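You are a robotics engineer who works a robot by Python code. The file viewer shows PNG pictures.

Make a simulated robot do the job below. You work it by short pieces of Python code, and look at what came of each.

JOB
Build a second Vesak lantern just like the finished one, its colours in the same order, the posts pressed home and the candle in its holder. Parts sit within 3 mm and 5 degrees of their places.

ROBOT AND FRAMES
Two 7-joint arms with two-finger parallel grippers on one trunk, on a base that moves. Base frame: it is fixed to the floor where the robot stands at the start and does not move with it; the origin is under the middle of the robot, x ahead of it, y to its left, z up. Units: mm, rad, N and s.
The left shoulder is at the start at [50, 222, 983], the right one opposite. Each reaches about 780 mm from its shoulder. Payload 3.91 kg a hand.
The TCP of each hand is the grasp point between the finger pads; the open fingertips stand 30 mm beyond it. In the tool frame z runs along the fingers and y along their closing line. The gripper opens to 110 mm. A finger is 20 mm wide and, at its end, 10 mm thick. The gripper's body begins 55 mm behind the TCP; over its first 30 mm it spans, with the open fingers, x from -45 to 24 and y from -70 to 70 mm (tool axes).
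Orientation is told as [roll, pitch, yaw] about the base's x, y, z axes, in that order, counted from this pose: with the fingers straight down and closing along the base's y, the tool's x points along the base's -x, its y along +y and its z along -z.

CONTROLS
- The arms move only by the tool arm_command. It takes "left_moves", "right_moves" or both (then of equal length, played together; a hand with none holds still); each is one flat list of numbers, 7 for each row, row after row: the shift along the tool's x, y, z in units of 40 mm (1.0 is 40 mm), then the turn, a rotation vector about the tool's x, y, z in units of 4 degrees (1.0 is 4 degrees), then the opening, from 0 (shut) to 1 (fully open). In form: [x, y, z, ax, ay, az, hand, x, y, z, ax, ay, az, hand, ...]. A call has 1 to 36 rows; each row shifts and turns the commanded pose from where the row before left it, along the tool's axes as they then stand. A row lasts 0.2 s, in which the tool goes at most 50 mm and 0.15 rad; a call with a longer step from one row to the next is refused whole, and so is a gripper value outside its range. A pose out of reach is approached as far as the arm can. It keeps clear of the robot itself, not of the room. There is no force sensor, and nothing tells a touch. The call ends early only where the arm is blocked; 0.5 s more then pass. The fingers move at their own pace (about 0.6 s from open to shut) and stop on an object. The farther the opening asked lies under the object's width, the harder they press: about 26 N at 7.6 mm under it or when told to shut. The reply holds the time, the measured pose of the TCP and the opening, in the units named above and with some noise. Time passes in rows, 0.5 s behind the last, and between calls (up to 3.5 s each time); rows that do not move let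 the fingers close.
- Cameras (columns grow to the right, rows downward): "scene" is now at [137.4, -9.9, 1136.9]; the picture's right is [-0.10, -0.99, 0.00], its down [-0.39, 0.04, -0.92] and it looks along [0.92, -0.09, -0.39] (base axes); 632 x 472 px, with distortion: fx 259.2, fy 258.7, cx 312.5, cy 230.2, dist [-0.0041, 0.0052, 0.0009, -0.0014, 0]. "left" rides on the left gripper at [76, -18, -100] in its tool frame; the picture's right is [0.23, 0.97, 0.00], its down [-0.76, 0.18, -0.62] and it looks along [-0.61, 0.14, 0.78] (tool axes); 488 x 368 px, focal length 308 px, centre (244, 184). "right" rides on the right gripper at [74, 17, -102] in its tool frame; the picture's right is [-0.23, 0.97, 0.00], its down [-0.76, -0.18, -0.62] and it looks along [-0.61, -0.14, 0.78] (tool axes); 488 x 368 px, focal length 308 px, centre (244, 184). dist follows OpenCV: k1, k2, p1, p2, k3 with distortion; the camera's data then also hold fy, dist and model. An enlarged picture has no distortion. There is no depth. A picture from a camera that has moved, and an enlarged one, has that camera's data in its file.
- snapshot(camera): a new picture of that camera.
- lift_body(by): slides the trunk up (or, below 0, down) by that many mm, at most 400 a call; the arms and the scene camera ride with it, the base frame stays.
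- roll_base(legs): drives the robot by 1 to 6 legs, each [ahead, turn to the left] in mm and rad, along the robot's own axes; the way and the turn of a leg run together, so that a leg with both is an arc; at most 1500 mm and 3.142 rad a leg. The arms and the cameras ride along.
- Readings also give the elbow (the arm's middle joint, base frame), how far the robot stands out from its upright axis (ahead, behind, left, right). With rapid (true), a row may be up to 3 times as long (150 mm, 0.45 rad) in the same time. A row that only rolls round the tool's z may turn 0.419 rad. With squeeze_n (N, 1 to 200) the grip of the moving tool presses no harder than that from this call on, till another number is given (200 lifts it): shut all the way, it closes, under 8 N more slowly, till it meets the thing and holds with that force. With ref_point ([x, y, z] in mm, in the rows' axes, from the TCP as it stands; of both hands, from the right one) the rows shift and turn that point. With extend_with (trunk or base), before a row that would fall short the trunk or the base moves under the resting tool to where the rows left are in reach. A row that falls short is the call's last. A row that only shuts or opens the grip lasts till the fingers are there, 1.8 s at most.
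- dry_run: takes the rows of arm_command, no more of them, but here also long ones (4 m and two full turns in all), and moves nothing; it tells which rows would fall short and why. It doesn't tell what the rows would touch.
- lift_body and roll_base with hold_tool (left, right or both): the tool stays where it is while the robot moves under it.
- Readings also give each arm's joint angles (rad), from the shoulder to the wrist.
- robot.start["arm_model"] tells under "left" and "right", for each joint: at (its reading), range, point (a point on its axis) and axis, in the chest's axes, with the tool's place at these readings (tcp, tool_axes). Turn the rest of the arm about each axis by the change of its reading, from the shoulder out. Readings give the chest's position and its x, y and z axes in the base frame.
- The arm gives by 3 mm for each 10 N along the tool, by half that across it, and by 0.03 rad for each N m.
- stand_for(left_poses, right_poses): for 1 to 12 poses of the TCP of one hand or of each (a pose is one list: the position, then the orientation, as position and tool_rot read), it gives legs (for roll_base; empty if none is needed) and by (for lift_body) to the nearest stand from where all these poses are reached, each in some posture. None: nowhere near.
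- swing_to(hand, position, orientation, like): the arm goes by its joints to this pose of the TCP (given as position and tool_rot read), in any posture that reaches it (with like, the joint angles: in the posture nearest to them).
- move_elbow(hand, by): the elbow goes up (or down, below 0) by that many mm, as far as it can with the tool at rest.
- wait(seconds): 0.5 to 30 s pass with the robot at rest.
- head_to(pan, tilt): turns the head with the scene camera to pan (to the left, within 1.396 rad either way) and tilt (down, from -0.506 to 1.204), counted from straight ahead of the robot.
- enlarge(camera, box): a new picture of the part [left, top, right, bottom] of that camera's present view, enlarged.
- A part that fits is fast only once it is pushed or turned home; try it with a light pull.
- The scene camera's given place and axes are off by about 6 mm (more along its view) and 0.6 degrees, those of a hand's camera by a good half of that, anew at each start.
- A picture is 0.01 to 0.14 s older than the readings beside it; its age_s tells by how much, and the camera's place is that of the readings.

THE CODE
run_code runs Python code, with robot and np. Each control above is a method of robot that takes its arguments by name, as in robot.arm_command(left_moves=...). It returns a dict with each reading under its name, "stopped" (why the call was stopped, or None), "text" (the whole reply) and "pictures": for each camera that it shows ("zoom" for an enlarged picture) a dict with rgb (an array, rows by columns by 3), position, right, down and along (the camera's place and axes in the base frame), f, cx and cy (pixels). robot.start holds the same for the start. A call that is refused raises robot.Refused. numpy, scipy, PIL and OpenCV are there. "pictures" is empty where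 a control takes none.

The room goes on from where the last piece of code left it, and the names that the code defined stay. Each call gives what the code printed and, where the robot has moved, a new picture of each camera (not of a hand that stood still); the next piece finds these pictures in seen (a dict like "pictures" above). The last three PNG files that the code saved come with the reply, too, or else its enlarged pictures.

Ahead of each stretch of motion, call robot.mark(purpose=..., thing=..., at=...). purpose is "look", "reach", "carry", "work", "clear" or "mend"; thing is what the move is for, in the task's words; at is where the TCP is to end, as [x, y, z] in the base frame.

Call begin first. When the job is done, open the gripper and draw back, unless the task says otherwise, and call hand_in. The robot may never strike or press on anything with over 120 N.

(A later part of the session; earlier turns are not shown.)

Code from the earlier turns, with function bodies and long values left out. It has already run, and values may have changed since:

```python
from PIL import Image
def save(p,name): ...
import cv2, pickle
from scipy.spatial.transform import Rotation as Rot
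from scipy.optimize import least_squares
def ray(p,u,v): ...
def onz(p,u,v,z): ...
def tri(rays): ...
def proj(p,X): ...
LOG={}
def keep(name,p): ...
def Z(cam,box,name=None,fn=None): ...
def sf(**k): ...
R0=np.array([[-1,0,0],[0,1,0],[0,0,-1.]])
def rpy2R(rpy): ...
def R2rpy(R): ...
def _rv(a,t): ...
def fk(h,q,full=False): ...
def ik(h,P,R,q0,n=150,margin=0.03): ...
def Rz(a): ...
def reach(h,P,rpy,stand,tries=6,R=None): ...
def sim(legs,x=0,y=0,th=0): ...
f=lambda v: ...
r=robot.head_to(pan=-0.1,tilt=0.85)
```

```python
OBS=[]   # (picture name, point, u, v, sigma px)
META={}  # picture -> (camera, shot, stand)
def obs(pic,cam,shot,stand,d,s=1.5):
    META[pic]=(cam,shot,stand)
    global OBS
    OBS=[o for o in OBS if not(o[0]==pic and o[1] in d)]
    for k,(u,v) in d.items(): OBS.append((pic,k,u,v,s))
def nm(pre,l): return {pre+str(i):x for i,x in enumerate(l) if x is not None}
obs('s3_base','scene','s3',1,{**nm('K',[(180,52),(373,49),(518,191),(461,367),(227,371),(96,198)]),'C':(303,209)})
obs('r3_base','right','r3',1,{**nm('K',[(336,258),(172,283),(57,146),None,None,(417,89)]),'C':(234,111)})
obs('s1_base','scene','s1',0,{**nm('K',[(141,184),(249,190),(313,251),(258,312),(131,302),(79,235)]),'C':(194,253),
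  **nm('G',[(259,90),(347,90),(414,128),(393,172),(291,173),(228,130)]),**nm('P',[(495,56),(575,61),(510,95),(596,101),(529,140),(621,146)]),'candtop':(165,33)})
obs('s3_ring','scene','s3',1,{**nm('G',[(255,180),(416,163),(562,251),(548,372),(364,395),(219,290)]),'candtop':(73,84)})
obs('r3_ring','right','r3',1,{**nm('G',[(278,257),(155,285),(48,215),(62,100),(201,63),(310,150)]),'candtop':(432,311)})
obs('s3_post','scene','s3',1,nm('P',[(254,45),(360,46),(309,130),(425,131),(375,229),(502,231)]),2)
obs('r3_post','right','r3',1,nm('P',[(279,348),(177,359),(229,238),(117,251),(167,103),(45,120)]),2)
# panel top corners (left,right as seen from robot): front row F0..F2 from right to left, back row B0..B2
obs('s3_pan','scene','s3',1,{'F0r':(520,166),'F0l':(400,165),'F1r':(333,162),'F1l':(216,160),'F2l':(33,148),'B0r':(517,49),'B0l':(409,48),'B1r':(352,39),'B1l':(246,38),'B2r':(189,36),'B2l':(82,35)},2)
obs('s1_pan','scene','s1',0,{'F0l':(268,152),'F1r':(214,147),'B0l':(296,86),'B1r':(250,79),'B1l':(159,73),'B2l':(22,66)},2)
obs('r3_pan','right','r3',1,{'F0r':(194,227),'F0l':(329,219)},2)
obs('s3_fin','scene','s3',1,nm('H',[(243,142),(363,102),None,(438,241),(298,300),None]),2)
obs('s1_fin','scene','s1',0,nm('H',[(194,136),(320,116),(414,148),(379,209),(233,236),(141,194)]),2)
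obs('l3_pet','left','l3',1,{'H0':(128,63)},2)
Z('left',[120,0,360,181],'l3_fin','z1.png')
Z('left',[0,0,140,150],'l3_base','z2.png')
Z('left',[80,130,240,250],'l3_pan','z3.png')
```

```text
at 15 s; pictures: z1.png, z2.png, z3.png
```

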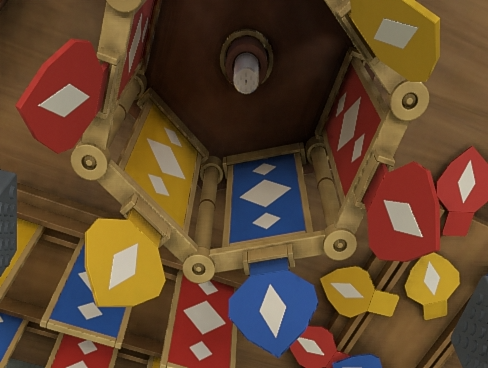

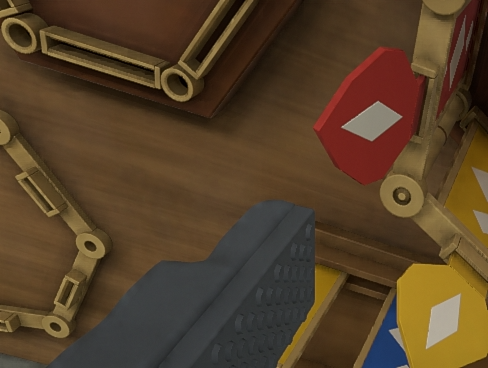

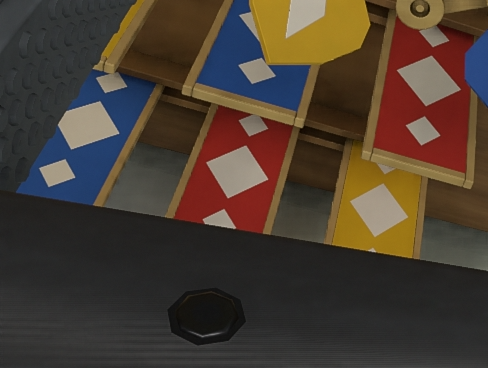

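```python
obs('l3_fin','left','l3',1,nm('H',[(340,245),(198,268),(89,162),None,None,(409,100)]),1.5)
obs('l3_base','left','l3',1,{'K0':(177,84),'K1':(19,35),'G5':(91,245),'G0':(56,327),'H2':(401,195)},2)
obs('l3_pan','left','l3',1,{'F1r':(183,91),'F1l':(304,122),'F2r':(363,155),'F2l':(472,184),'H1':(420,9)},2)
def campose(p,mo,so=None,st=None):
    R=np.c_[p['right'],p['down'],p['along']].astype(float);u,_,vt=np.linalg.svd(R);R=u@vt
    o=np.array(p['position'],float)
    o=o+R@mo[:3];R=R@Rot.from_rotvec(mo[3:6]).as_matrix()
    if so is not None:
        o=o+so[:3];R=Rot.from_rotvec(so[3:]).as_matrix()@R
    if st is not None:
        Rs=Rz(st[2]);c=np.array([850,100,0]);o=Rs@(o-c)+c+[st[0],st[1],0];R=Rs@R
    return o,R
MO={c:np.zeros(6) for c in ['scene','left','right']};SO={};ST={};PT={}
CUR=1
def cal(p,cam,shot=None,stand=None):
    o,R=campose(p,MO[cam],SO.get(shot),ST.get(stand))
    q=dict(p);q.update(position=o,right=R[:,0],down=R[:,1],along=R[:,2]);return q
def C(name):
    cam,shot,stand=META[name];return cal(LOG[name],cam,shot,stand)
def BA(verbose=True,extra=None):
    pts=sorted({o[1] for o in OBS});pts=[k for k in pts if len({META[o[0]][1] for o in OBS if o[1]==k})>=2]
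    O=[o for o in OBS if o[1] in pts]
    pics=sorted({o[0] for o in O});shots=sorted({META[p][1] for p in pics});stands=sorted({META[p][2] for p in pics}-{CUR})
    cams=['scene','left','right']
    X0=[tri([ray(C(o[0]),o[2],o[3]) for o in O if o[1]==k])[0] for k in pts]
    ia=18;ib=ia+6*len(shots);ic=ib+3*len(stands)
    sc_=np.r_[np.tile([1,1,1,1e-3,1e-3,1e-3],3+len(shots)),np.tile([1,1,1e-3],len(stands)),np.ones(3*len(pts))]
    x0=np.r_[np.concatenate([MO[c] for c in cams]),np.concatenate([SO.get(s,np.zeros(6)) for s in shots]),np.ravel([ST.get(s,np.zeros(3)) for s in stands]),np.ravel(X0)]
    pri=np.r_[[3.5,3.5,5,.007,.007,.007],[2,2,3,.004,.004,.004],[2,2,3,.004,.004,.004],np.concatenate([[.3,.3,.3,.001,.001,.001] if s[0]=='s' else [.5,.5,.5,.0015,.0015,.0015] for s in shots]),np.tile([4,4,.006],len(stands))]
    by={p:[o for o in O if o[0]==p] for p in pics}
    idx={p:np.array([pts.index(o[1]) for o in by[p]]) for p in pics}
    uv={p:np.array([o[2:5] for o in by[p]],float) for p in pics}
    def res(x):
        X=x[ic:].reshape(-1,3);out=[]
        for p in pics:
            cam,shot,stand=META[p];i=cams.index(cam);j=shots.index(shot)
            st=None if stand==CUR else x[ib+3*stands.index(stand):][:3]
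            o,R=campose(LOG[p],x[6*i:6*i+6],x[ia+6*j:ia+6*j+6],st)
            Y=(X[idx[p]]-o)@R;L=LOG[p]
            out.append(((np.c_[L['cx']+L['f']*Y[:,0]/Y[:,2],L['cy']+L.get('fy',L['f'])*Y[:,1]/Y[:,2]]-uv[p][:,:2])/uv[p][:,2:]).ravel())
        out.append(x[:ic]/pri)
        if extra: out.append(extra(dict(zip(pts,X))))
        return np.concatenate(out)
    s=least_squares(res,x0,x_scale=sc_,loss='soft_l1',f_scale=2);x=s.x
    for i,c in enumerate(cams): MO[c]=x[6*i:6*i+6]
    for j,sh in enumerate(shots): SO[sh]=x[ia+6*j:ia+6*j+6]
    for j,sn in enumerate(stands): ST[sn]=x[ib+3*j:ib+3*j+3]
    ST.pop(CUR,None)
    PT.update(dict(zip(pts,x[ic:].reshape(-1,3))))
    cov=np.linalg.pinv(s.jac.T@s.jac);sd=np.sqrt(np.diag(cov))
    global SD; SD=dict(zip(pts,sd[ic:].reshape(-1,3)))
    if verbose:
        r=res(x);k=0
        for p in pics:
            n=2*len(by[p]);rr=r[k:k+n];k+=n
            print(p,'rms %.2f'%np.sqrt(np.mean(rr**2)),[by[p][i][1] for i in range(n//2) if np.abs(rr[2*i:2*i+2]).max()>2.5],end='; ')
        print()
        for i,c in enumerate(cams): print(c,MO[c][:3],np.degrees(MO[c][3:]),'sd',sd[6*i:6*i+3],np.degrees(sd[6*i+3:6*i+6]))
        print({k:v*[1,1,1000] for k,v in ST.items()})
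    return pts
pts=BA()
for k in pts: print(k,PT[k],SD[k])
```

```text
l3_base rms 0.20 []; l3_fin rms 0.31 []; l3_pan rms 0.35 []; l3_pet rms 0.20 []; r3_base rms 0.26 []; r3_pan rms 0.43 []; r3_post rms 0.23 []; r3_ring rms 0.25 []; s1_base rms 0.38 []; s1_fin rms 0.31 []; s1_pan rms 0.08 []; s3_base rms 0.38 []; s3_fin rms 0.42 []; s3_pan rms 0.30 []; s3_post rms 0.27 []; s3_ring rms 0.19 []; 
scene [0.81 3.45 0.47] [ 0.19 -0.01 -0.29] sd [2.1  2.31 2.36] [0.16 0.2  0.2 ]
left [-0.22  1.25 -1.38] [-0.1  -0.02 -0.04] sd [1.73 1.84 2.38] [0.2  0.19 0.18]
right [0.31 0.31 3.03] [-0.25  0.01  0.11] sd [1.75 1.71 2.34] [0.19 0.18 0.19]
{0: array([3.43, 2.07, 0.27])}
B0l [1103.86  211.34  918.16] [9.01 2.59 5.7 ]
B1l [1108.19  305.03  917.87] [9.89 3.61 6.13]
B1r [1114.53  244.83  916.18] [9.55 2.91 5.92]
B2l [1110.35  401.57  914.35] [10.47  5.05  6.5 ]
C [828.62  30.93 776.32] [2.8  2.26 5.1 ]
F0l [997.44 207.25 917.06] [4.25 2.22 4.3 ]
F0r [998.07 145.87 918.12] [4.58 2.1  4.69]
F1l [992.21 300.13 917.86] [5.04 2.5  5.22]
F1r [996.23 240.31 917.62] [4.26 2.16 4.33]
F2l [997.27 395.07 917.22] [5.67 3.47 5.78]
G0 [1150.66  -10.7   753.81] [5.87 2.81 5.82]
G1 [1169.74  -99.59  754.7 ] [6.48 3.41 6.11]
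G2 [1101.3  -161.05  756.67] [5.61 3.77 5.96]
G3 [1014.68 -134.16  756.67] [4.55 3.42 5.71]
G4 [995.35 -45.26 755.33] [4.28 2.78 5.58]
G5 [1063.08   16.18  753.91] [4.82 2.56 5.58]
H0 [840.89 406.61 946.35] [2.89 2.99 4.4 ]
H1 [890.54 329.69 947.63] [3.27 2.41 4.29]
H2 [849.02 247.89 948.29] [2.78 1.99 4.11]
H3 [757.11 243.63 948.83] [3.89 2.46 4.71]
H4 [708.13 320.25 947.21] [3.26 2.94 4.62]
H5 [749.41 400.89 946.44] [2.3  2.85 4.22]
K0 [904.66  82.76 785.67] [3.24 2.14 5.  ]
K1 [912.14  -7.85 786.82] [3.33 2.45 5.02]
K2 [836.64 -59.63 787.39] [2.88 2.68 5.1 ]
K3 [755.38 -21.69 784.93] [2.64 2.56 5.26]
K4 [747.61  70.02 784.56] [2.6  2.18 5.31]
K5 [822.85 121.64 784.26] [2.76 2.06 5.03]
P0 [ 900.72 -166.1   931.83] [3.4  3.39 4.19]
P1 [ 903.17 -221.08  932.49] [3.45 3.85 4.23]
P2 [ 840.87 -168.75  932.31] [2.88 3.33 4.11]
P3 [ 843.41 -224.07  932.85] [2.94 3.77 4.15]
P4 [ 781.57 -172.29  932.42] [2.48 3.28 4.03]
P5 [ 784.4  -227.45  932.98] [2.55 3.71 4.07]
candtop [1166.15   91.52  799.76] [6.25 2.42 5.54]
at 15 s; pictures: none, as the robot has not moved
```

```python
def level(P):
    out=[]
    for pre,s in [('K',.1),('G',.15),('P',.15),('H',.4)]:
        z=np.array([P[k][2] for k in P if k[0]==pre and len(k)==2 and k[1].isdigit()]);out+=list((z-z.mean())/s)
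    for pre in 'KG':
        Q=np.array([P[pre+str(i)] for i in range(6)]);c=Q.mean(0)
        zc=(Q-c)[:,0]+1j*(Q-c)[:,1];w=np.exp(-1j*np.pi/3*np.arange(6));a=np.mean(zc/w);e=zc-a*w
        out+=list(e.real/.1)+list(e.imag/.1)
        out.append((abs(a)-90)/0.7)
    return np.array(out)
pts=BA(extra=level)
for k in pts: print(k,PT[k],end=' | ')
def hexfit(pre):
    Q=np.array([PT[pre+str(i)] for i in range(6)]);c=Q.mean(0);zc=(Q-c)[:,0]+1j*(Q-c)[:,1];a=np.mean(zc/np.exp(-1j*np.pi/3*np.arange(6)));return c,abs(a),np.degrees(np.angle(a))
print();print([hexfit(p) for p in 'KGH'])
for n,sh in [('l3_cup','l3'),('l3_in','l3')]: META[n]=('left',sh,1)
META['s3']=('scene','s3',1);META['r3']=('right','r3',1);META['l3']=('left','l3',1);META['s1_pet']=('scene','s1',0)
print('cup bottom',onz(C('l3_cup'),228,172,750),'top',tri([ray(C('l3_cup'),232,214),ray(C('s1_pet'),455,77)]))
print('cup top edges',onz(C('l3_cup'),193,210,775),onz(C('l3_cup'),271,218,775),onz(C('l3_cup'),207,212,775),onz(C('l3_cup'),256,216,775))
print('candle bottom',onz(C('s3_ring'),64,171,750),onz(C('s3_ring'),48,170,750),onz(C('s3_ring'),80,172,750))
print('table back',onz(C('s3_ring'),100,137,750),onz(C('s3_ring'),500,138,750),onz(C('s3'),126,182,750),'front',onz(C('s3'),582,420,750),onz(C('s3'),10,414,750))
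print('wall line',tri([ray(C('s3_ring'),545,60),ray(C('s0') if 's0' in META else cal(LOG['s0'],'scene',None,0),326,170)]))
print('wall/floor', onz(cal(LOG['s0'],'scene',None,0),200,352,0),onz(cal(LOG['s0'],'scene',None,0),470,322,0))
```

```text
l3_base rms 0.25 []; l3_fin rms 0.33 []; l3_pan rms 0.38 []; l3_pet rms 0.24 []; r3_base rms 0.44 []; r3_pan rms 0.43 []; r3_post rms 0.23 []; r3_ring rms 0.24 []; s1_base rms 0.42 []; s1_fin rms 0.41 []; s1_pan rms 0.11 []; s3_base rms 0.52 []; s3_fin rms 0.40 []; s3_pan rms 0.31 []; s3_post rms 0.33 []; s3_ring rms 0.31 []; 
scene [1.85 2.41 0.69] [ 0.21 -0.18 -0.13] sd [2.04 2.04 2.26] [0.13 0.18 0.17]
left [-0.73  0.92 -1.52] [-0.09 -0.03  0.03] sd [1.72 1.75 2.33] [0.19 0.18 0.18]
right [ 1.1  -0.09  2.44] [-0.21  0.11  0.17] sd [1.77 1.66 2.25] [0.17 0.18 0.18]
{0: array([ 6.92,  2.6 , -0.82])}
B0l [1098.95  211.1   922.54] | B1l [1103.01  303.81  922.73] | B1r [1109.45  244.26  920.73] | B2l [1105.    399.32  919.72] | C [826.57  33.03 781.2 ] | F0l [993.27 207.06 921.64] | F0r [993.93 146.37 922.49] | F1l [988.33 299.14 922.53] | F1r [992.44 239.96 922.03] | F2l [992.7  392.71 922.81] | G0 [1144.4    -8.09  759.72] | G1 [1164.35  -96.16  759.71] | G2 [1098.06 -157.49  759.73] | G3 [1011.82 -130.74  759.74] | G4 [991.87 -42.66 759.73] | G5 [1058.15   18.65  759.72] | H0 [838.4  404.18 951.87] | H1 [887.96 328.51 951.91] | H2 [847.11 247.72 951.92] | H3 [756.87 243.52 951.93] | H4 [707.11 318.91 951.9 ] | H5 [748.34 398.77 951.86] | K0 [902.06  84.4  790.5 ] | K1 [909.53  -5.67 790.51] | K2 [835.24 -57.16 790.51] | K3 [753.51 -18.59 790.5 ] | K4 [746.05  71.5  790.5 ] | K5 [820.34 122.97 790.5 ] | P0 [ 897.89 -162.57  934.81] | P1 [ 900.73 -217.37  934.81] | P2 [ 838.96 -165.48  934.81] | P3 [ 841.72 -220.59  934.82] | P4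 [ 780.21 -169.05  934.82] | P5 [ 783.21 -224.02  934.82] | candtop [1160.52   92.97  804.86] | 
[(array([827.79,  32.91, 790.5 ]), np.float64(90.38222911418858), np.float64(34.73164146245234)), (array([1078.11,  -69.41,  759.73]), np.float64(90.30226065199126), np.float64(42.76836725399332)), (array([797.63, 323.6 , 951.9 ]), np.float64(90.29043808871805), np.float64(63.10408957823904))]
cup bottom [1127.71  553.51  750.  ] top (array([1124.71,  552.65,  777.82]), [np.float64(1.3489888903300402), np.float64(1.3489888903301754)])
cup top edges [1131.43  537.71  775.  ] [1123.57  567.94  775.  ] [1130.3   543.25  775.  ] [1124.86  561.99  775.  ]
candle bottom [1156.37   92.68  750.  ] [1156.64  101.41  750.  ] [1156.1    83.97  750.  ]
table back [1187.38   72.01  750.  ] [1201.44 -151.42  750.  ] [1147.18  800.7   750.  ] front [ 596.68 -280.83  750.  ] [543.61 654.2  750.  ]
wall line (array([ 994.69, -100.95,  965.23]), [np.float64(42.16020553421902), np.float64(42.16020553421883)])
wall/floor [1216.8   484.69    0.  ] [ 1284.48 -1093.44     0.  ]
at 15 s; pictures: none, as the robot has not moved
```

```python
Z('scene',[100,190,205,290],'s3_pet','z1.png')
Z('left',[258,112,358,200],'l3_pet2','z2.png')
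Z('left',[310,60,410,160],'l3_pet3','z3.png')
META['s3_pet']=('scene','s3',1);META['l3_pet2']=('left','l3',1);META['l3_pet3']=('left','l3',1)
```

```text
at 15 s; pictures: z1.png, z2.png, z3.png
```

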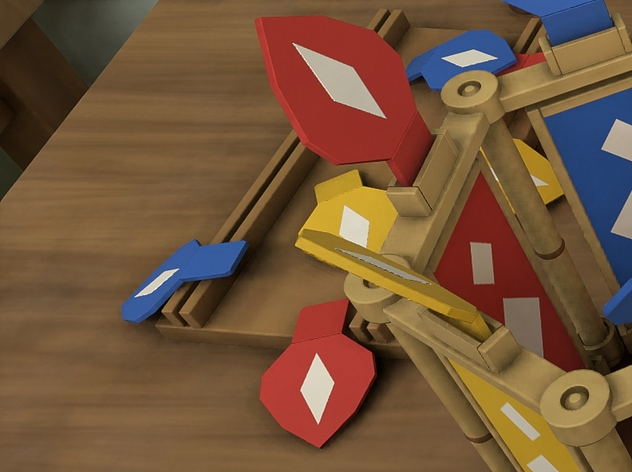

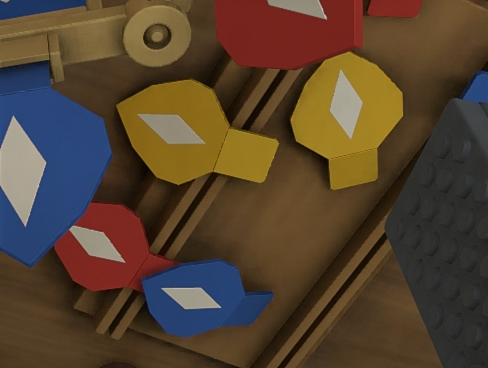

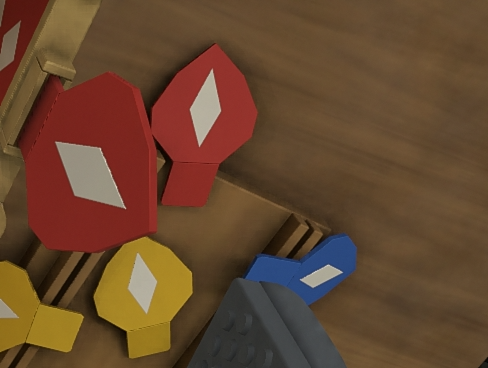

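```python
Z('scene',[165,150,275,232],'s3_fp','z1.png')
Z('scene',[200,185,305,275],'s3_fp2','z2.png')
Z('left',[205,112,295,180],'l3_fp','z3.png')
META['s3_fp']=('scene','s3',1);META['s3_fp2']=('scene','s3',1);META['l3_fp']=('left','l3',1)
```

```text
at 15 s; pictures: z1.png, z2.png, z3.png
```

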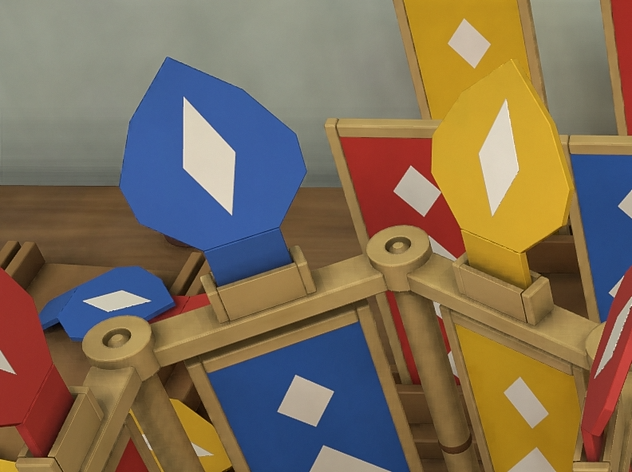

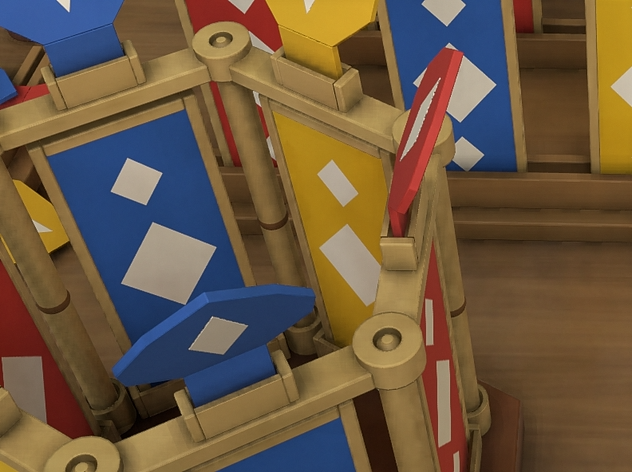

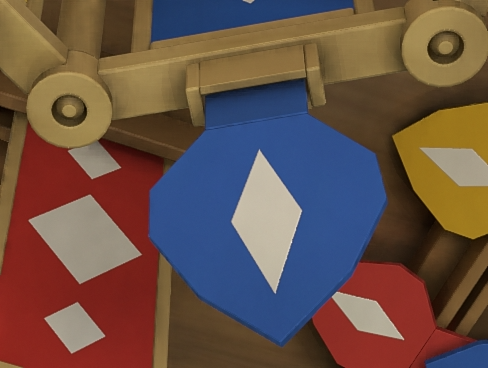

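```python
A={'tip':((168,58),(280,344)),'dt':((184,97),(275,293)),'db':((232,215),(260,150)),'dl':((183,158),(302,211)),'dr':((235,152),(231,221)),'nl':((202,252),(308,114)),'nr':((279,228),(206,128)),'wl':((119,186),(386,198)),'wr':((307,173),(149,234)),'ll':((141,224),(377,153)),'lr':((302,203),(151,187)),'ul':((129,124),(345,280)),'ur':((252,98),(200,297))}
Hc=hexfit('H')[0];a=np.radians(63.1-30)
er=np.array([np.cos(a),np.sin(a),0]);et=np.array([-np.sin(a),np.cos(a),0])
for k,(p,q) in A.items():
    X,e=tri([ray(C('s3_fp'),*p),ray(C('l3_fp'),*q)]);d=X-Hc
    print(k,np.array([d@er,d@et,d[2]]),round(e[0],2))
print('box',[ (lambda d:np.array([d@er,d@et,d[2]]))(tri([ray(C('s3_fp'),*p),ray(C('l3_fp'),*q)])[0]-Hc) for p,q in [((205,292),(318,68)),((300,262),(188,88))]])
```

```text
tip [103.42   0.22  71.23] 0.54
dt [97.1   0.35 61.41] 0.42
db [81.42  0.42 27.81] 0.36
dl [85.56  7.87 49.15] 0.19
dr [88.2  -7.41 44.4 ] 0.5
nl [78.64 12.37 20.15] 0.68
nr [ 77.6  -11.16  20.78] 0.42
wl [88.74 26.81 44.15] 0.56
wr [104.22 -28.47  18.8 ] 2.07
ll [84.38 25.88 32.23] 0.13
lr [ 92.14 -24.21  17.29] 3.39
ul [100.15  16.49  56.02] 1.54
ur [102.1  -17.65  51.61] 0.2
box [array([73.26, 16.05,  9.51]), array([ 72.61, -13.9 ,   9.78])]
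at 15 s; pictures: none, as the robot has not moved
```

```python
from scipy.spatial.transform import Slerp
LAST={}
def upd(r):
    for k,v in r.items():
        if k not in('pictures','text'): LAST[k]=v
    return r
def state():
    r=robot.snapshot(camera='scene');upd(r);return r
def pose(h): return np.array(LAST[h+'_position'],float),rpy2R(LAST[h+'_tool_rot'])
def stand():
    ax=np.array(LAST['chest axes']);c=LAST['chest position'];return (c[0],c[1],np.arctan2(ax[0][1],ax[0][0]),c[2])
def TR(yaw,tilt=0,roll=0):
    # tilt>0: fingers point along the yaw direction; roll about the tool's x
    return Rz(yaw)@_rv([0,1,0],-tilt)@_rv([1,0,0],roll)@R0
def dense(W,blend=40):
    # W: list of (P,R,grip[,blend]) ; returns dense samples with rounded corners
    n=len(W);P=np.array([w[0] for w in W],float);sl=Slerp(np.arange(n),Rot.from_matrix([w[1] for w in W]));G=np.array([w[2] for w in W],float)
    L=np.linalg.norm(np.diff(P,axis=0),axis=1);u=np.linspace(0,n-1,(n-1)*200+1)
    X=np.array([np.interp(u,np.arange(n),P[:,i]) for i in range(3)]).T
    for i in range(1,n-1):
        b=W[i][3] if len(W[i])>3 else blend
        if b<=0 or L[i-1]<1e-6 or L[i]<1e-6: continue
        f0=min(.5,b/L[i-1]);f1=min(.5,b/L[i]);m=(u>i-f0)&(u<i+f1)
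        t=np.where(u[m]<i,.5*(u[m]-(i-f0))/f0,.5+.5*(u[m]-i)/f1)[:,None]
        a=P[i]+(P[i-1]-P[i])*f0;c=P[i]+(P[i+1]-P[i])*f1
        X[m]=(1-t)**2*a+2*t*(1-t)*P[i]+t**2*c
    return u,X,sl(u),np.interp(u,np.arange(n),G)
def sample(W,v=42,w=0.13,blend=40,n=None,vseg=None,acc=14):
    u,X,Rs,G=dense(W,blend)
    dp=np.linalg.norm(np.diff(X,axis=0),axis=1);da=(Rs[:-1].inv()*Rs[1:]).magnitude()
    ds=np.maximum(np.maximum(dp,da*v/w),1e-6)
    vm=np.full(len(u),float(v))
    if vseg is not None:
        for i,s in enumerate(vseg):
            if s: m=(u>=i)&(u<=i+1);vm[m]=np.minimum(vm[m],s)
    vm[0]=vm[-1]=min(3,vm.min())
    for i in range(1,len(u)): vm[i]=min(vm[i],np.sqrt(vm[i-1]**2+2*acc*ds[i-1]))
    for i in range(len(u)-2,-1,-1): vm[i]=min(vm[i],np.sqrt(vm[i+1]**2+2*acc*ds[i]))
    T=np.r_[0,np.cumsum(2*ds/(vm[1:]+vm[:-1]))]
    N=max(1,int(np.ceil(T[-1])))
    if n: N=max(N,n)
    ui=np.interp(np.linspace(0,T[-1],N+1),T,u)
    sl=Slerp(u,Rs)
    return [(np.array([np.interp(x,u,X[:,i]) for i in range(3)]),sl(np.clip(x,u[0],u[-1])).as_matrix(),float(np.interp(x,u,G))) for x in ui]
def torows(Sm):
    rows=[]
    for a,b in zip(Sm[:-1],Sm[1:]):
        rows.append(list(a[1].T@(b[0]-a[0])/40)+list(np.degrees(Rot.from_matrix(a[1].T@b[1]).as_rotvec())/4)+[float(np.clip(b[2],0,1))])
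    return np.array(rows)
GR={'left':1.0,'right':1.0};CMD={}
def plan(h,W,cmd=False,**k):
    P,R=CMD[h] if cmd else pose(h)
    return sample([(P,R,k.pop('g0',GR[h]))]+[(np.array(w[0],float),w[1],GR[h] if len(w)<3 or w[2] is None else w[2])+tuple(w[3:]) for w in W],**k)
def brief(hs=('left','right')):
    for h in hs: print(h,LAST[h+'_position'],LAST[h+'_tool_rot'],'w',LAST[h+'_width'],'q',LAST[h+'_joint angles'],'elb',LAST[h+'_elbow'])
    print('t',LAST['t'],'stand',np.round(stand(),3),'stopped',LAST['stopped'])
def run(left=None,right=None,quiet=False,**k):
    D={h:s for h,s in (('left',left),('right',right)) if s is not None}
    rows={h:torows(s) for h,s in D.items()};N=max(len(r) for r in rows.values())
    for h in rows:
        if len(rows[h])<N: rows[h]=np.vstack([rows[h],np.tile([0,0,0,0,0,0,rows[h][-1,6]],(N-len(rows[h]),1))])
    for i in range(0,N,36):
        r=upd(robot.arm_command(**{h+'_moves':[float(x) for x in rows[h][i:i+36].ravel()] for h in rows},**k))
        if r['stopped']: break
    for h,s in D.items(): GR[h]=s[-1][2];CMD[h]=(s[-1][0],s[-1][1])
    if not quiet or r['stopped']:
        brief(list(D))
        for h,s in D.items():
            P,R=pose(h);print(' err',h,P-s[-1][0],np.degrees(Rot.from_matrix(R@s[-1][1].T).as_rotvec()))
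        ex=[l for l in r['text'].split('\n') if not any(l.startswith(x) for x in ('t:','left_','right_','trunk t','robot x','stands','chest','head'))]
        if ex: print(ex)
    return r
def dry(left=None,right=None):
    k={}
    for h,s in (('left',left),('right',right)):
        if s is not None:
            if len(s)>37: s=[s[int(round(i))] for i in np.linspace(0,len(s)-1,37)]
            k[h+'_moves']=[float(x) for x in torows(s).ravel()]
    r=robot.dry_run(**k);print(r['text']);return r
r=state();print(r.keys());brief()
s=plan('right',[([900,0,1100],TR(0.3,0.3))]);print(len(s));r=dry(right=s);print(r.keys())
for stn,h,P,R in [((385,320,-0.7,1162),'left',[1126,553,778],TR(0.15,0.44)),((385,320,-0.7,1162),'left',[828,33,803],TR(-0.5,0.44)),((385,320,-0.7,1162),'left',[828,33,803],TR(-0.9,0.44)),
  ((385,320,0.9,1140),'right',[1160,93,805],TR(0.3,0.5)),((385,320,0.9,1140),'right',[828,33,835],TR(-0.3,0.5)),((385,320,0.9,1140),'right',[901,-217,920],TR(0)),((385,320,0.9,1140),'right',[780,-169,920],TR(0)),((385,320,0.9,1140),'right',[746,71,940],TR(0)),
  ((385,320,0.9,1140),'right',[1105,370,920],TR(1.62)),((385,320,0.9,1140),'right',[1105,370,920],TR(-1.52)),((385,320,0.9,1140),'right',[993,176,920],TR(-1.52)),((385,320,0.9,1140),'right',[1025,-12,782],TR(-0.8))]:
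    b=reach(h,P,None,stn,R=R);print(h,P,b[0],round(b[1],1),round(b[2],3),b[3])
```

```text
dict_keys(['stopped', 'text', 'taken', 'pictures'])
Traceback (most recent call last):
  File "code22", line 80, in <module>
    r=state();print(r.keys());brief()
                              ~~~~~^^
  File "code22", line 55, in brief
    for h in hs: print(h,LAST[h+'_position'],LAST[h+'_tool_rot'],'w',LAST[h+'_width'],'q',LAST[h+'_joint angles'],'elb',LAST[h+'_elbow'])
                         ~~~~^^^^^^^^^^^^^^^
KeyError: 'left_position'
at 15 s; pictures: none, as the robot has not moved
```

```python
def state(): return upd(robot.wait(seconds=0.5))
r=state();brief()
s=plan('right',[([900,0,1100],TR(0.3,0.3))]);print(len(s));r=dry(right=s);print(r.keys())
for stn,h,P,R in [((385,320,-0.7,1162),'left',[1126,553,778],TR(0.15,0.44)),((385,320,-0.7,1162),'left',[828,33,803],TR(-0.5,0.44)),((385,320,-0.7,1162),'left',[828,33,803],TR(-0.9,0.44)),
  ((385,320,0.9,1140),'right',[1160,93,805],TR(0.3,0.5)),((385,320,0.9,1140),'right',[828,33,835],TR(-0.3,0.5)),((385,320,0.9,1140),'right',[901,-217,920],TR(0)),((385,320,0.9,1140),'right',[780,-169,920],TR(0)),((385,320,0.9,1140),'right',[746,71,940],TR(0)),
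  ((385,320,0.9,1140),'right',[1105,370,920],TR(1.62)),((385,320,0.9,1140),'right',[1105,370,920],TR(-1.52)),((385,320,0.9,1140),'right',[993,176,920],TR(-1.52)),((385,320,0.9,1140),'right',[1025,-12,782],TR(-0.8))]:
    b=reach(h,P,None,stn,R=R);print(h,P,b[0],round(b[1],1),round(b[2],3),b[3])
```

```text
left [763.7, 315.0, 1202.4] [-0.001, 0.0, 0.163] w 110.0 q [1.93, 0.508, -1.253, 1.658, -1.178, 2.011, -1.85] elb [634.6, 538.5, 1262.9]
right [781.8, 21.2, 1191.2] [-0.001, -0.001, 0.164] w 110.1 q [1.955, 0.789, -1.274, 1.868, -1.107, 2.011, -1.916] elb [717.7, -227.5, 1251.6]
t 15.1 stand [ 399.    144.3     0.16 1162.1 ] stopped None
8
every row is in reach
dict_keys(['stopped', 'text', 'every row is in reach', 'pictures'])
left [1126, 553, 778] [ 1.13  1.27 -1.8   1.02 -1.7   0.6  -2.33] 0.0 0.0 0
left [828, 33, 803] [ 1.26  0.31 -1.76  1.42 -2.3   1.21 -1.6 ] 0.0 0.0 0
left [828, 33, 803] [ 1.22  0.41 -1.7   1.49 -2.29  1.05 -2.04] 0.0 0.0 0
right [1160, 93, 805] [ 1.72  0.94  2.45  0.99 -1.67 -0.68 -1.48] 0.0 0.0 2
right [828, 33, 835] [ 1.19  2.53 -2.2   2.36 -2.78  0.67 -1.44] 0.0 0.0 0
right [901, -217, 920] [-0.61  1.79 -2.02  0.96  1.12  1.28  1.75] 0.0 0.0 1
right [780, -169, 920] [ 2.78  1.1   1.01  1.61 -2.07 -1.01 -1.82] 0.0 0.0 2
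right [746, 71, 940] [ 2.74  0.45  1.5   2.48 -2.07 -0.5  -1.77] 7.7 0.016 3
right [1105, 370, 920] [ 1.76  0.2   2.04  0.97 -2.03 -1.28 -1.78] 0.0 0.0 2
right [1105, 370, 920] [ 1.53  1.09 -1.62  0.97 -1.54  1.49 -0.85] 0.0 0.0 0
right [993, 176, 920] [ 1.66  1.87 -1.73  1.75 -1.61  1.5  -0.84] 0.0 0.0 0
right [1025, -12, 782] [ 1.9   1.91 -2.35  1.09 -1.45  1.11 -2.25] 0.0 0.0 0
at 15 s; pictures: scene
```

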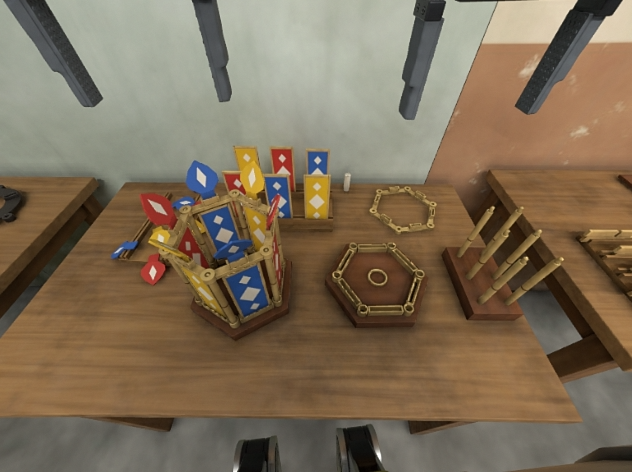

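```python
x0,y0,th0,_=stand()
def legs_(v): return [[v[0],-1.35-th0],[v[1],0],[60,0.65]]
v=least_squares(lambda v:sim(legs_(v),x0,y0,th0)[:2]-[382,320],[-30,-200]).x
legs=[[float(a),float(b)] for a,b in legs_(v)];print(legs,[sim(legs[:i],x0,y0,th0) for i in (1,2,3)])
robot.mark(purpose='reach',thing='the stand for the candle holder',at=[750,152,1202])
r=upd(robot.roll_base(legs=legs));print(r['text'])
r=upd(robot.head_to(pan=0.75,tilt=0.75))
```

```text
[[4.927044507184619, -1.5136361426042368], [-234.27085690197674, 0.0], [60.0, 0.65]] [array([402.71, 141.8 ,  -1.35]), array([351.4 , 370.38,  -1.35]), array([382. , 320. ,  -0.7])]
t: 19.3
left_position: [792.0, 234.3, 1202.3]
left_tool_rot: [0.002, 0.001, -0.047]
left_width: 110.0
left_joint angles: [1.93, 0.508, -1.253, 1.658, -1.178, 2.011, -1.85]
left_elbow: [714.2, 480.1, 1264.8]
right_position: [747.9, -57.0, 1191.3]
right_tool_rot: [0.0, -0.001, -0.049]
right_width: 110.1
right_joint angles: [1.955, 0.789, -1.274, 1.868, -1.107, 2.011, -1.916]
right_elbow: [631.8, -285.1, 1254.4]
trunk travel left (down, up): [-405.0, 78.0]
robot x, y, heading: [396.4, 144.0, -0.046]
stands out: [434.0, 293.0, 418.0, 487.0]
chest position: [398.9, 145.1, 1162.3]
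chest axes: [[0.9988, -0.0487, 0.0], [0.0487, 0.9988, 0.0], [0.0, 0.0, 1.0]]
head pan, tilt: [-0.099, 0.85]
stopped in leg 1: the robot was blocked (the scanner: something stands in the base's way); the commanded pose is now the measured one
at 21 s; pictures: scene, right, left
```

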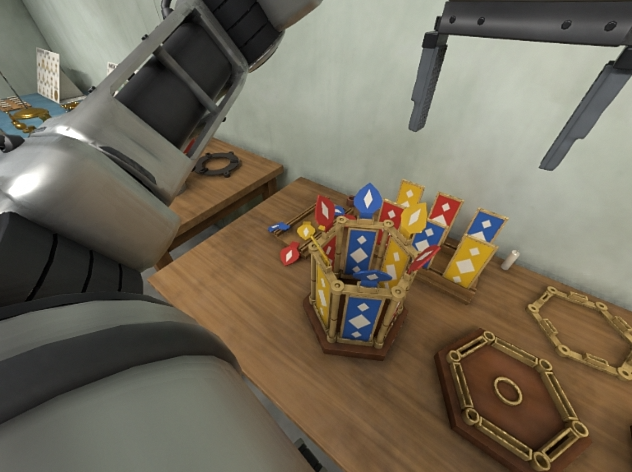

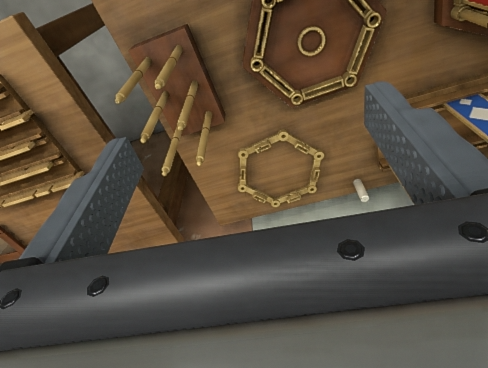

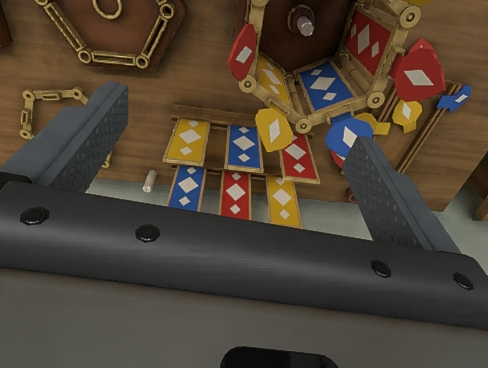

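```python
keep('s4',seen['scene']);keep('r4',seen['right']);keep('l4',seen['left'])
Z('scene',[260,395,370,472],'s4_wh','z1.png')
im=cv2.resize(LOG['s3']['rgb'][400:472,210:410],None,fx=4,fy=4,interpolation=cv2.INTER_CUBIC);Image.fromarray(im).save('z2.png')
im=cv2.resize(LOG['s2']['rgb'][260:340,440:632],None,fx=4,fy=4,interpolation=cv2.INTER_CUBIC);Image.fromarray(im).save('z3.png')
def inrob(o,d,st): return Rz(-st[2])@(o-[st[0],st[1],0]),Rz(-st[2])@d
s3st=(399,144.3,0.164);s4st=(398.9,145.1,-0.0487)
for uv in [(237,441),(277,436),(337,429),(373,424)]:
    o,d=inrob(*ray(LOG['s3'],*uv),s3st);print(uv,[o+d*(z-o[2])/d[2] for z in (100,300,500,700)])
for uv in [(294,443),(301,438)]:
    o,d=inrob(*ray(LOG['s4'],*uv),s4st);print(uv,[o+d*(z-o[2])/d[2] for z in (100,300,500,700)])
```

```text
(237, 441) [array([192.16, 251.16, 100.  ]), array([179.88, 207.17, 300.  ]), array([167.61, 163.19, 500.  ]), array([155.33, 119.2 , 700.  ])]
(277, 436) [array([191.5 , 111.31, 100.  ]), array([179.34,  91.12, 300.  ]), array([167.17,  70.92, 500.  ]), array([155.01,  50.73, 700.  ])]
(337, 429) [array([ 189.31, -103.9 ,  100.  ]), array([177.52, -87.48, 300.  ]), array([165.73, -71.06, 500.  ]), array([153.94, -54.64, 700.  ])]
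(373, 424) [array([ 190.34, -236.74,  100.  ]), array([ 178.37, -197.72,  300.  ]), array([ 166.41, -158.7 ,  500.  ]), array([ 154.44, -119.68,  700.  ])]
(294, 443) [array([174.16, 213.8 , 100.  ]), array([162.14, 187.67, 300.  ]), array([150.13, 161.53, 500.  ]), array([138.12, 135.39, 700.  ])]
(301, 438) [array([200.96, 205.39, 100.  ]), array([184.42, 180.67, 300.  ]), array([167.88, 155.96, 500.  ]), array([151.34, 131.24, 700.  ])]
at 21 s; pictures: z1.png, z2.png, z3.png
```

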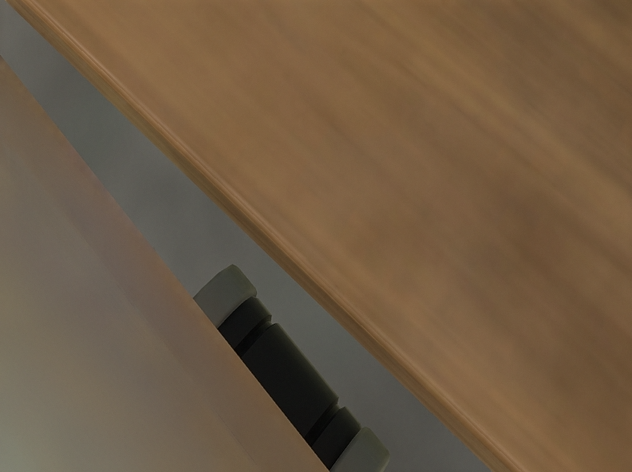

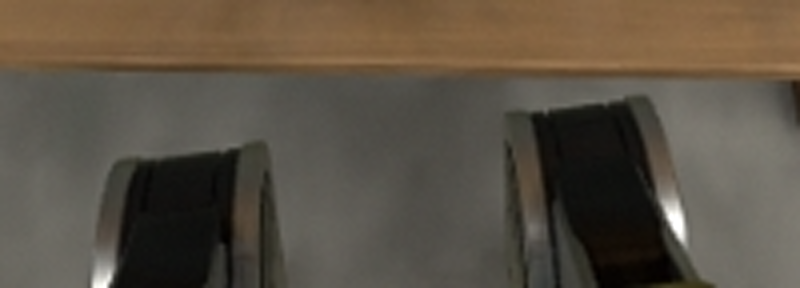

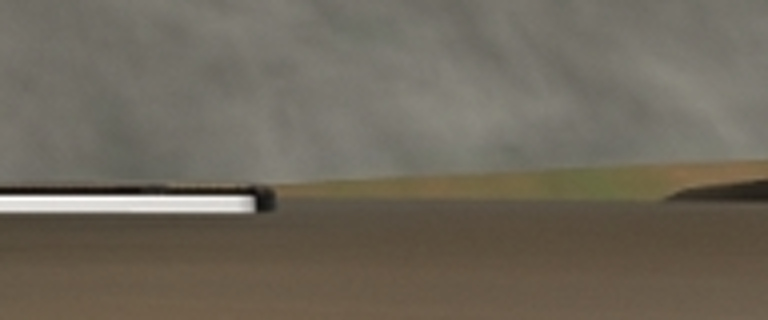

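```python
a=cal(LOG['s3'],'scene');b=cal(LOG['s4_wh'],'scene')
for p,q in [((241,439.5),(235,266)),((273.7,435.5),(366,429)),((257,438),(302,356))]:
    print(tri([inrob(*ray(a,*p),s3st),inrob(*ray(b,*q),s4st)]))
cur=stand()
def sfw(**k):
    r=robot.stand_for(**k)
    if r['legs'] is None: print('None');return
    print(sim(r['legs'],*cur[:3]),cur[3]+r['by'])
for z in (800,900,1000,1100,1200,1300):
    print(z,end=' ');sfw(left_poses=[[1040,370,z,0,0,0]],right_poses=[[1040,-70,z,0,0,0]])
for z in (800,900,1000,1100,1200,1300):
    print(z,end=' ');sfw(left_poses=[[1110,370,z,0,0,0]])
for z in (800,900,1000,1100,1200,1300):
    print(z,end=' ');sfw(right_poses=[[1110,370,z,0,0,0]])
```

```text
(array([172.97, 161.77, 456.79]), [np.float64(0.14523962897646153), np.float64(0.14523962897651296)])
(array([175.38,  86.4 , 418.98]), [np.float64(0.28016732882314765), np.float64(0.28016732882312895)])
(array([169.19, 117.67, 488.43]), [np.float64(0.5767093945539975), np.float64(0.5767093945539286)])
800 None
900 None
1000 None
1100 None
1200 None
1300 None
800 None
900 [338.69 448.38  -1.62] 1062.3
1000 None
1100 None
1200 None
1300 None
800 [331.29 298.57   1.52] 962.3
900 [331.29 298.57   1.52] 1062.3
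1000 [331.29 298.57   1.52] 1162.3
1100 None
1200 None
1300 None
at 21 s; pictures: scene
```

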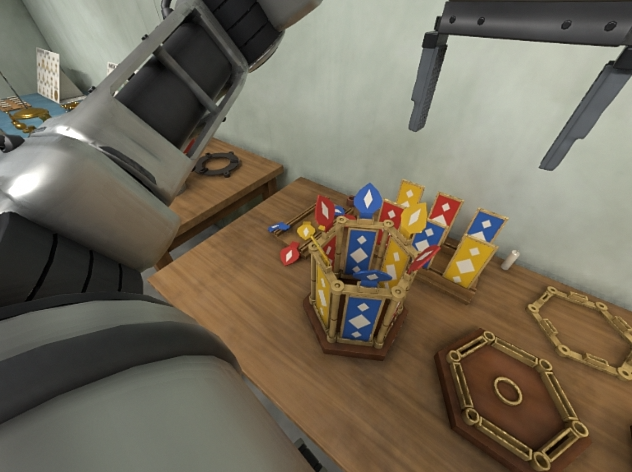

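```python
def sfw(**k):
    r=robot.stand_for(**k)
    if r['legs'] is None: print('None');return
    s=sim(r['legs'],*cur[:3]);edge=596.7-(s[1]+280.8)*0.0568
    print(s,cur[3]+r['by'],'dist to edge %.0f'%(edge-s[0]))
for z in (800,950,1150):
  for x in (880,930,970):
    for y in (300,450):
        print(z,x,y,end=' ');sfw(left_poses=[[x,y+222,z,0,0,0]],right_poses=[[x,y-222,z,0,0,0]])
for x in (1040,1070,1100,1130,1160,1190):
    print(x,end=' ');sfw(left_poses=[[x,270,900,0,0,0]])
    print(x,end=' ');sfw(right_poses=[[x,270,900,0,0,0]])
```

```text
800 880 300 [398.9  145.1   -0.05] 1062.3 dist to edge 174
800 880 450 [406.25 294.92  -0.05] 1062.3 dist to edge 158
800 930 300 [406.25 294.92  -0.05] 1062.3 dist to edge 158
800 930 450 [409.93 369.83  -0.05] 962.3 dist to edge 150
800 970 300 [406.25 294.92  -0.05] 962.3 dist to edge 158
800 970 450 [409.93 369.83  -0.05] 962.3 dist to edge 150
950 880 300 [398.9  145.1   -0.05] 1162.3 dist to edge 174
950 880 450 [406.25 294.92  -0.05] 1062.3 dist to edge 158
950 930 300 [406.25 294.92  -0.05] 1062.3 dist to edge 158
950 930 450 [409.93 369.83  -0.05] 1062.3 dist to edge 150
950 970 300 [406.25 294.92  -0.05] 1062.3 dist to edge 158
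950 970 450 [409.93 369.83  -0.05] 1062.3 dist to edge 150
1150 880 300 [398.9  145.1   -0.05] 1162.3 dist to edge 174
1150 880 450 [409.93 369.83  -0.05] 1062.3 dist to edge 150
1150 930 300 [398.9  145.1   -0.05] 1162.3 dist to edge 174
1150 930 450 None
1150 970 300 None
1150 970 450 None
1040 [398.9  145.1   -0.31] 1062.3 dist to edge 174
1040 [331.29 298.57   1.  ] 1062.3 dist to edge 233
1070 [327.6  223.67  -1.1 ] 1062.3 dist to edge 240
1070 [331.29 298.57   1.  ] 1062.3 dist to edge 233
1100 [327.6  223.67  -1.1 ] 1062.3 dist to edge 240
1100 [335.18 373.58   1.  ] 1062.3 dist to edge 224
1130 None
1130 None
1160 None
1160 None
1190 None
1190 None
at 21 s; pictures: scene
```

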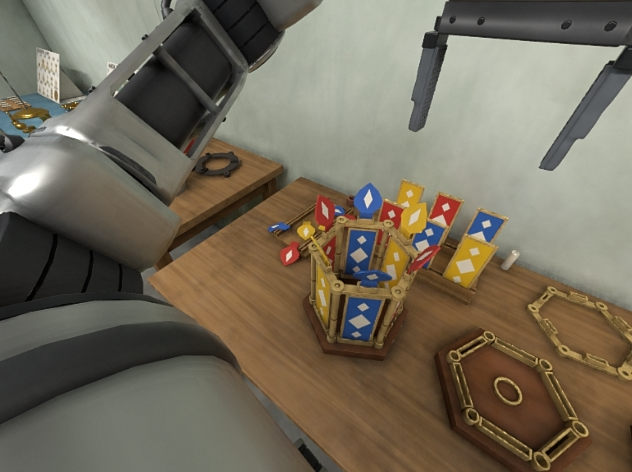

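```python
x0,y0,th0,_=stand()
legs=[[-48,0],[-40,-1.6-th0],[-335,0]];print([sim(legs[:i],x0,y0,th0) for i in (1,2,3)])
robot.mark(purpose='reach',thing='the stand for the candle holder',at=[432,118,1202])
r=upd(robot.roll_base(legs=legs));print(r['text'])
if not r['stopped']: r=upd(robot.head_to(pan=1.2,tilt=0.7))
```

```text
[array([350.96, 147.44,  -0.05]), array([326.44, 173.95,  -1.6 ]), array([336.22, 508.81,  -1.6 ])]
t: 27.5
left_position: [717.4, 16.0, 1203.2]
left_tool_rot: [0.0, 0.002, -0.611]
left_width: 110.0
left_joint angles: [1.93, 0.51, -1.253, 1.658, -1.18, 2.012, -1.852]
left_elbow: [784.2, 266.2, 1263.6]
right_position: [522.9, -205.1, 1192.6]
right_tool_rot: [0.001, 0.001, -0.615]
right_width: 110.1
right_joint angles: [1.955, 0.789, -1.274, 1.868, -1.107, 2.011, -1.916]
right_elbow: [302.6, -337.0, 1250.2]
trunk travel left (down, up): [-405.0, 78.0]
robot x, y, heading: [333.2, 152.3, -0.617]
stands out: [434.0, 293.0, 419.0, 487.0]
chest position: [337.3, 152.4, 1163.3]
chest axes: [[0.8176, -0.5758, 0.0], [0.5758, 0.8176, 0.0], [0.0, 0.0, 1.0]]
head pan, tilt: [0.749, 0.75]
stopped in leg 2: the robot was blocked (the scanner: something stands in the base's way); the commanded pose is now the measured one
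at 28 s; pictures: scene, right, left
```

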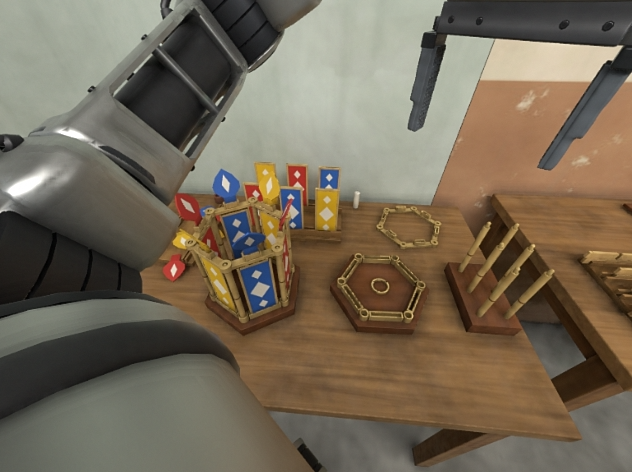

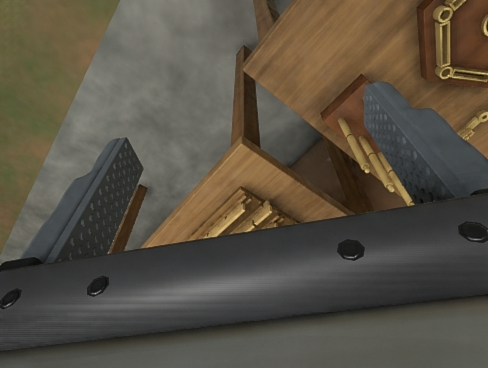

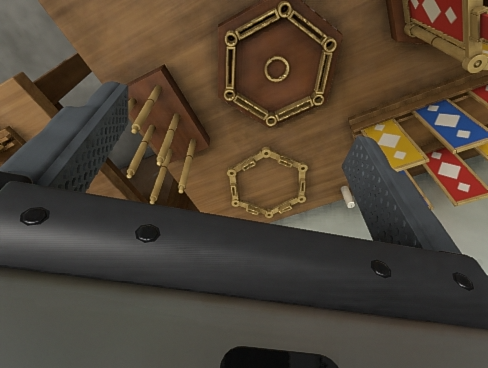

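```python
keep('s5',seen['scene']);keep('l5',seen['left'])
Z('scene',[320,240,440,335],'s5_base');Z('left',[210,0,345,130],'l5_base');Z('left',[215,135,365,225],'l5_ring');Z('left',[110,70,235,215],'l5_post')
x0,y0,th0,_=stand()
legs=[[-22,0],[-5,-1.595-th0],[-345,0]];print([sim(legs[:i],x0,y0,th0) for i in (1,2,3)])
robot.mark(purpose='reach',thing='the stand for the candle holder',at=[426,122,1202])
r=upd(robot.roll_base(legs=legs));print(r['text'])
if not r['stopped']: r=upd(robot.head_to(pan=1.2,tilt=0.7))
```

```text
[array([319.31, 165.07,  -0.61]), array([317.15, 169.36,  -1.59]), array([325.5 , 514.26,  -1.59])]
t: 33.0
left_position: [425.0, 126.9, 1203.7]
left_tool_rot: [-0.001, 0.002, -1.582]
left_width: 110.0
left_joint angles: [1.93, 0.508, -1.251, 1.656, -1.178, 2.012, -1.852]
left_elbow: [668.0, 214.1, 1262.9]
right_position: [131.8, 161.4, 1192.2]
right_tool_rot: [0.0, 0.001, -1.581]
right_width: 110.1
right_joint angles: [1.953, 0.789, -1.272, 1.868, -1.107, 2.011, -1.915]
right_elbow: [-100.4, 267.8, 1248.4]
trunk travel left (down, up): [-405.0, 78.0]
robot x, y, heading: [321.0, 514.9, -1.581]
stands out: [434.0, 293.0, 418.0, 487.0]
chest position: [320.5, 517.4, 1163.5]
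chest axes: [[-0.011, -0.9999, 0.0003], [0.9999, -0.011, 0.0], [0.0, 0.0003, 1.0]]
head pan, tilt: [0.749, 0.75]
at 34 s; pictures: scene, right, left, 116_zoom.png, 117_zoom.png, 118_zoom.png
```

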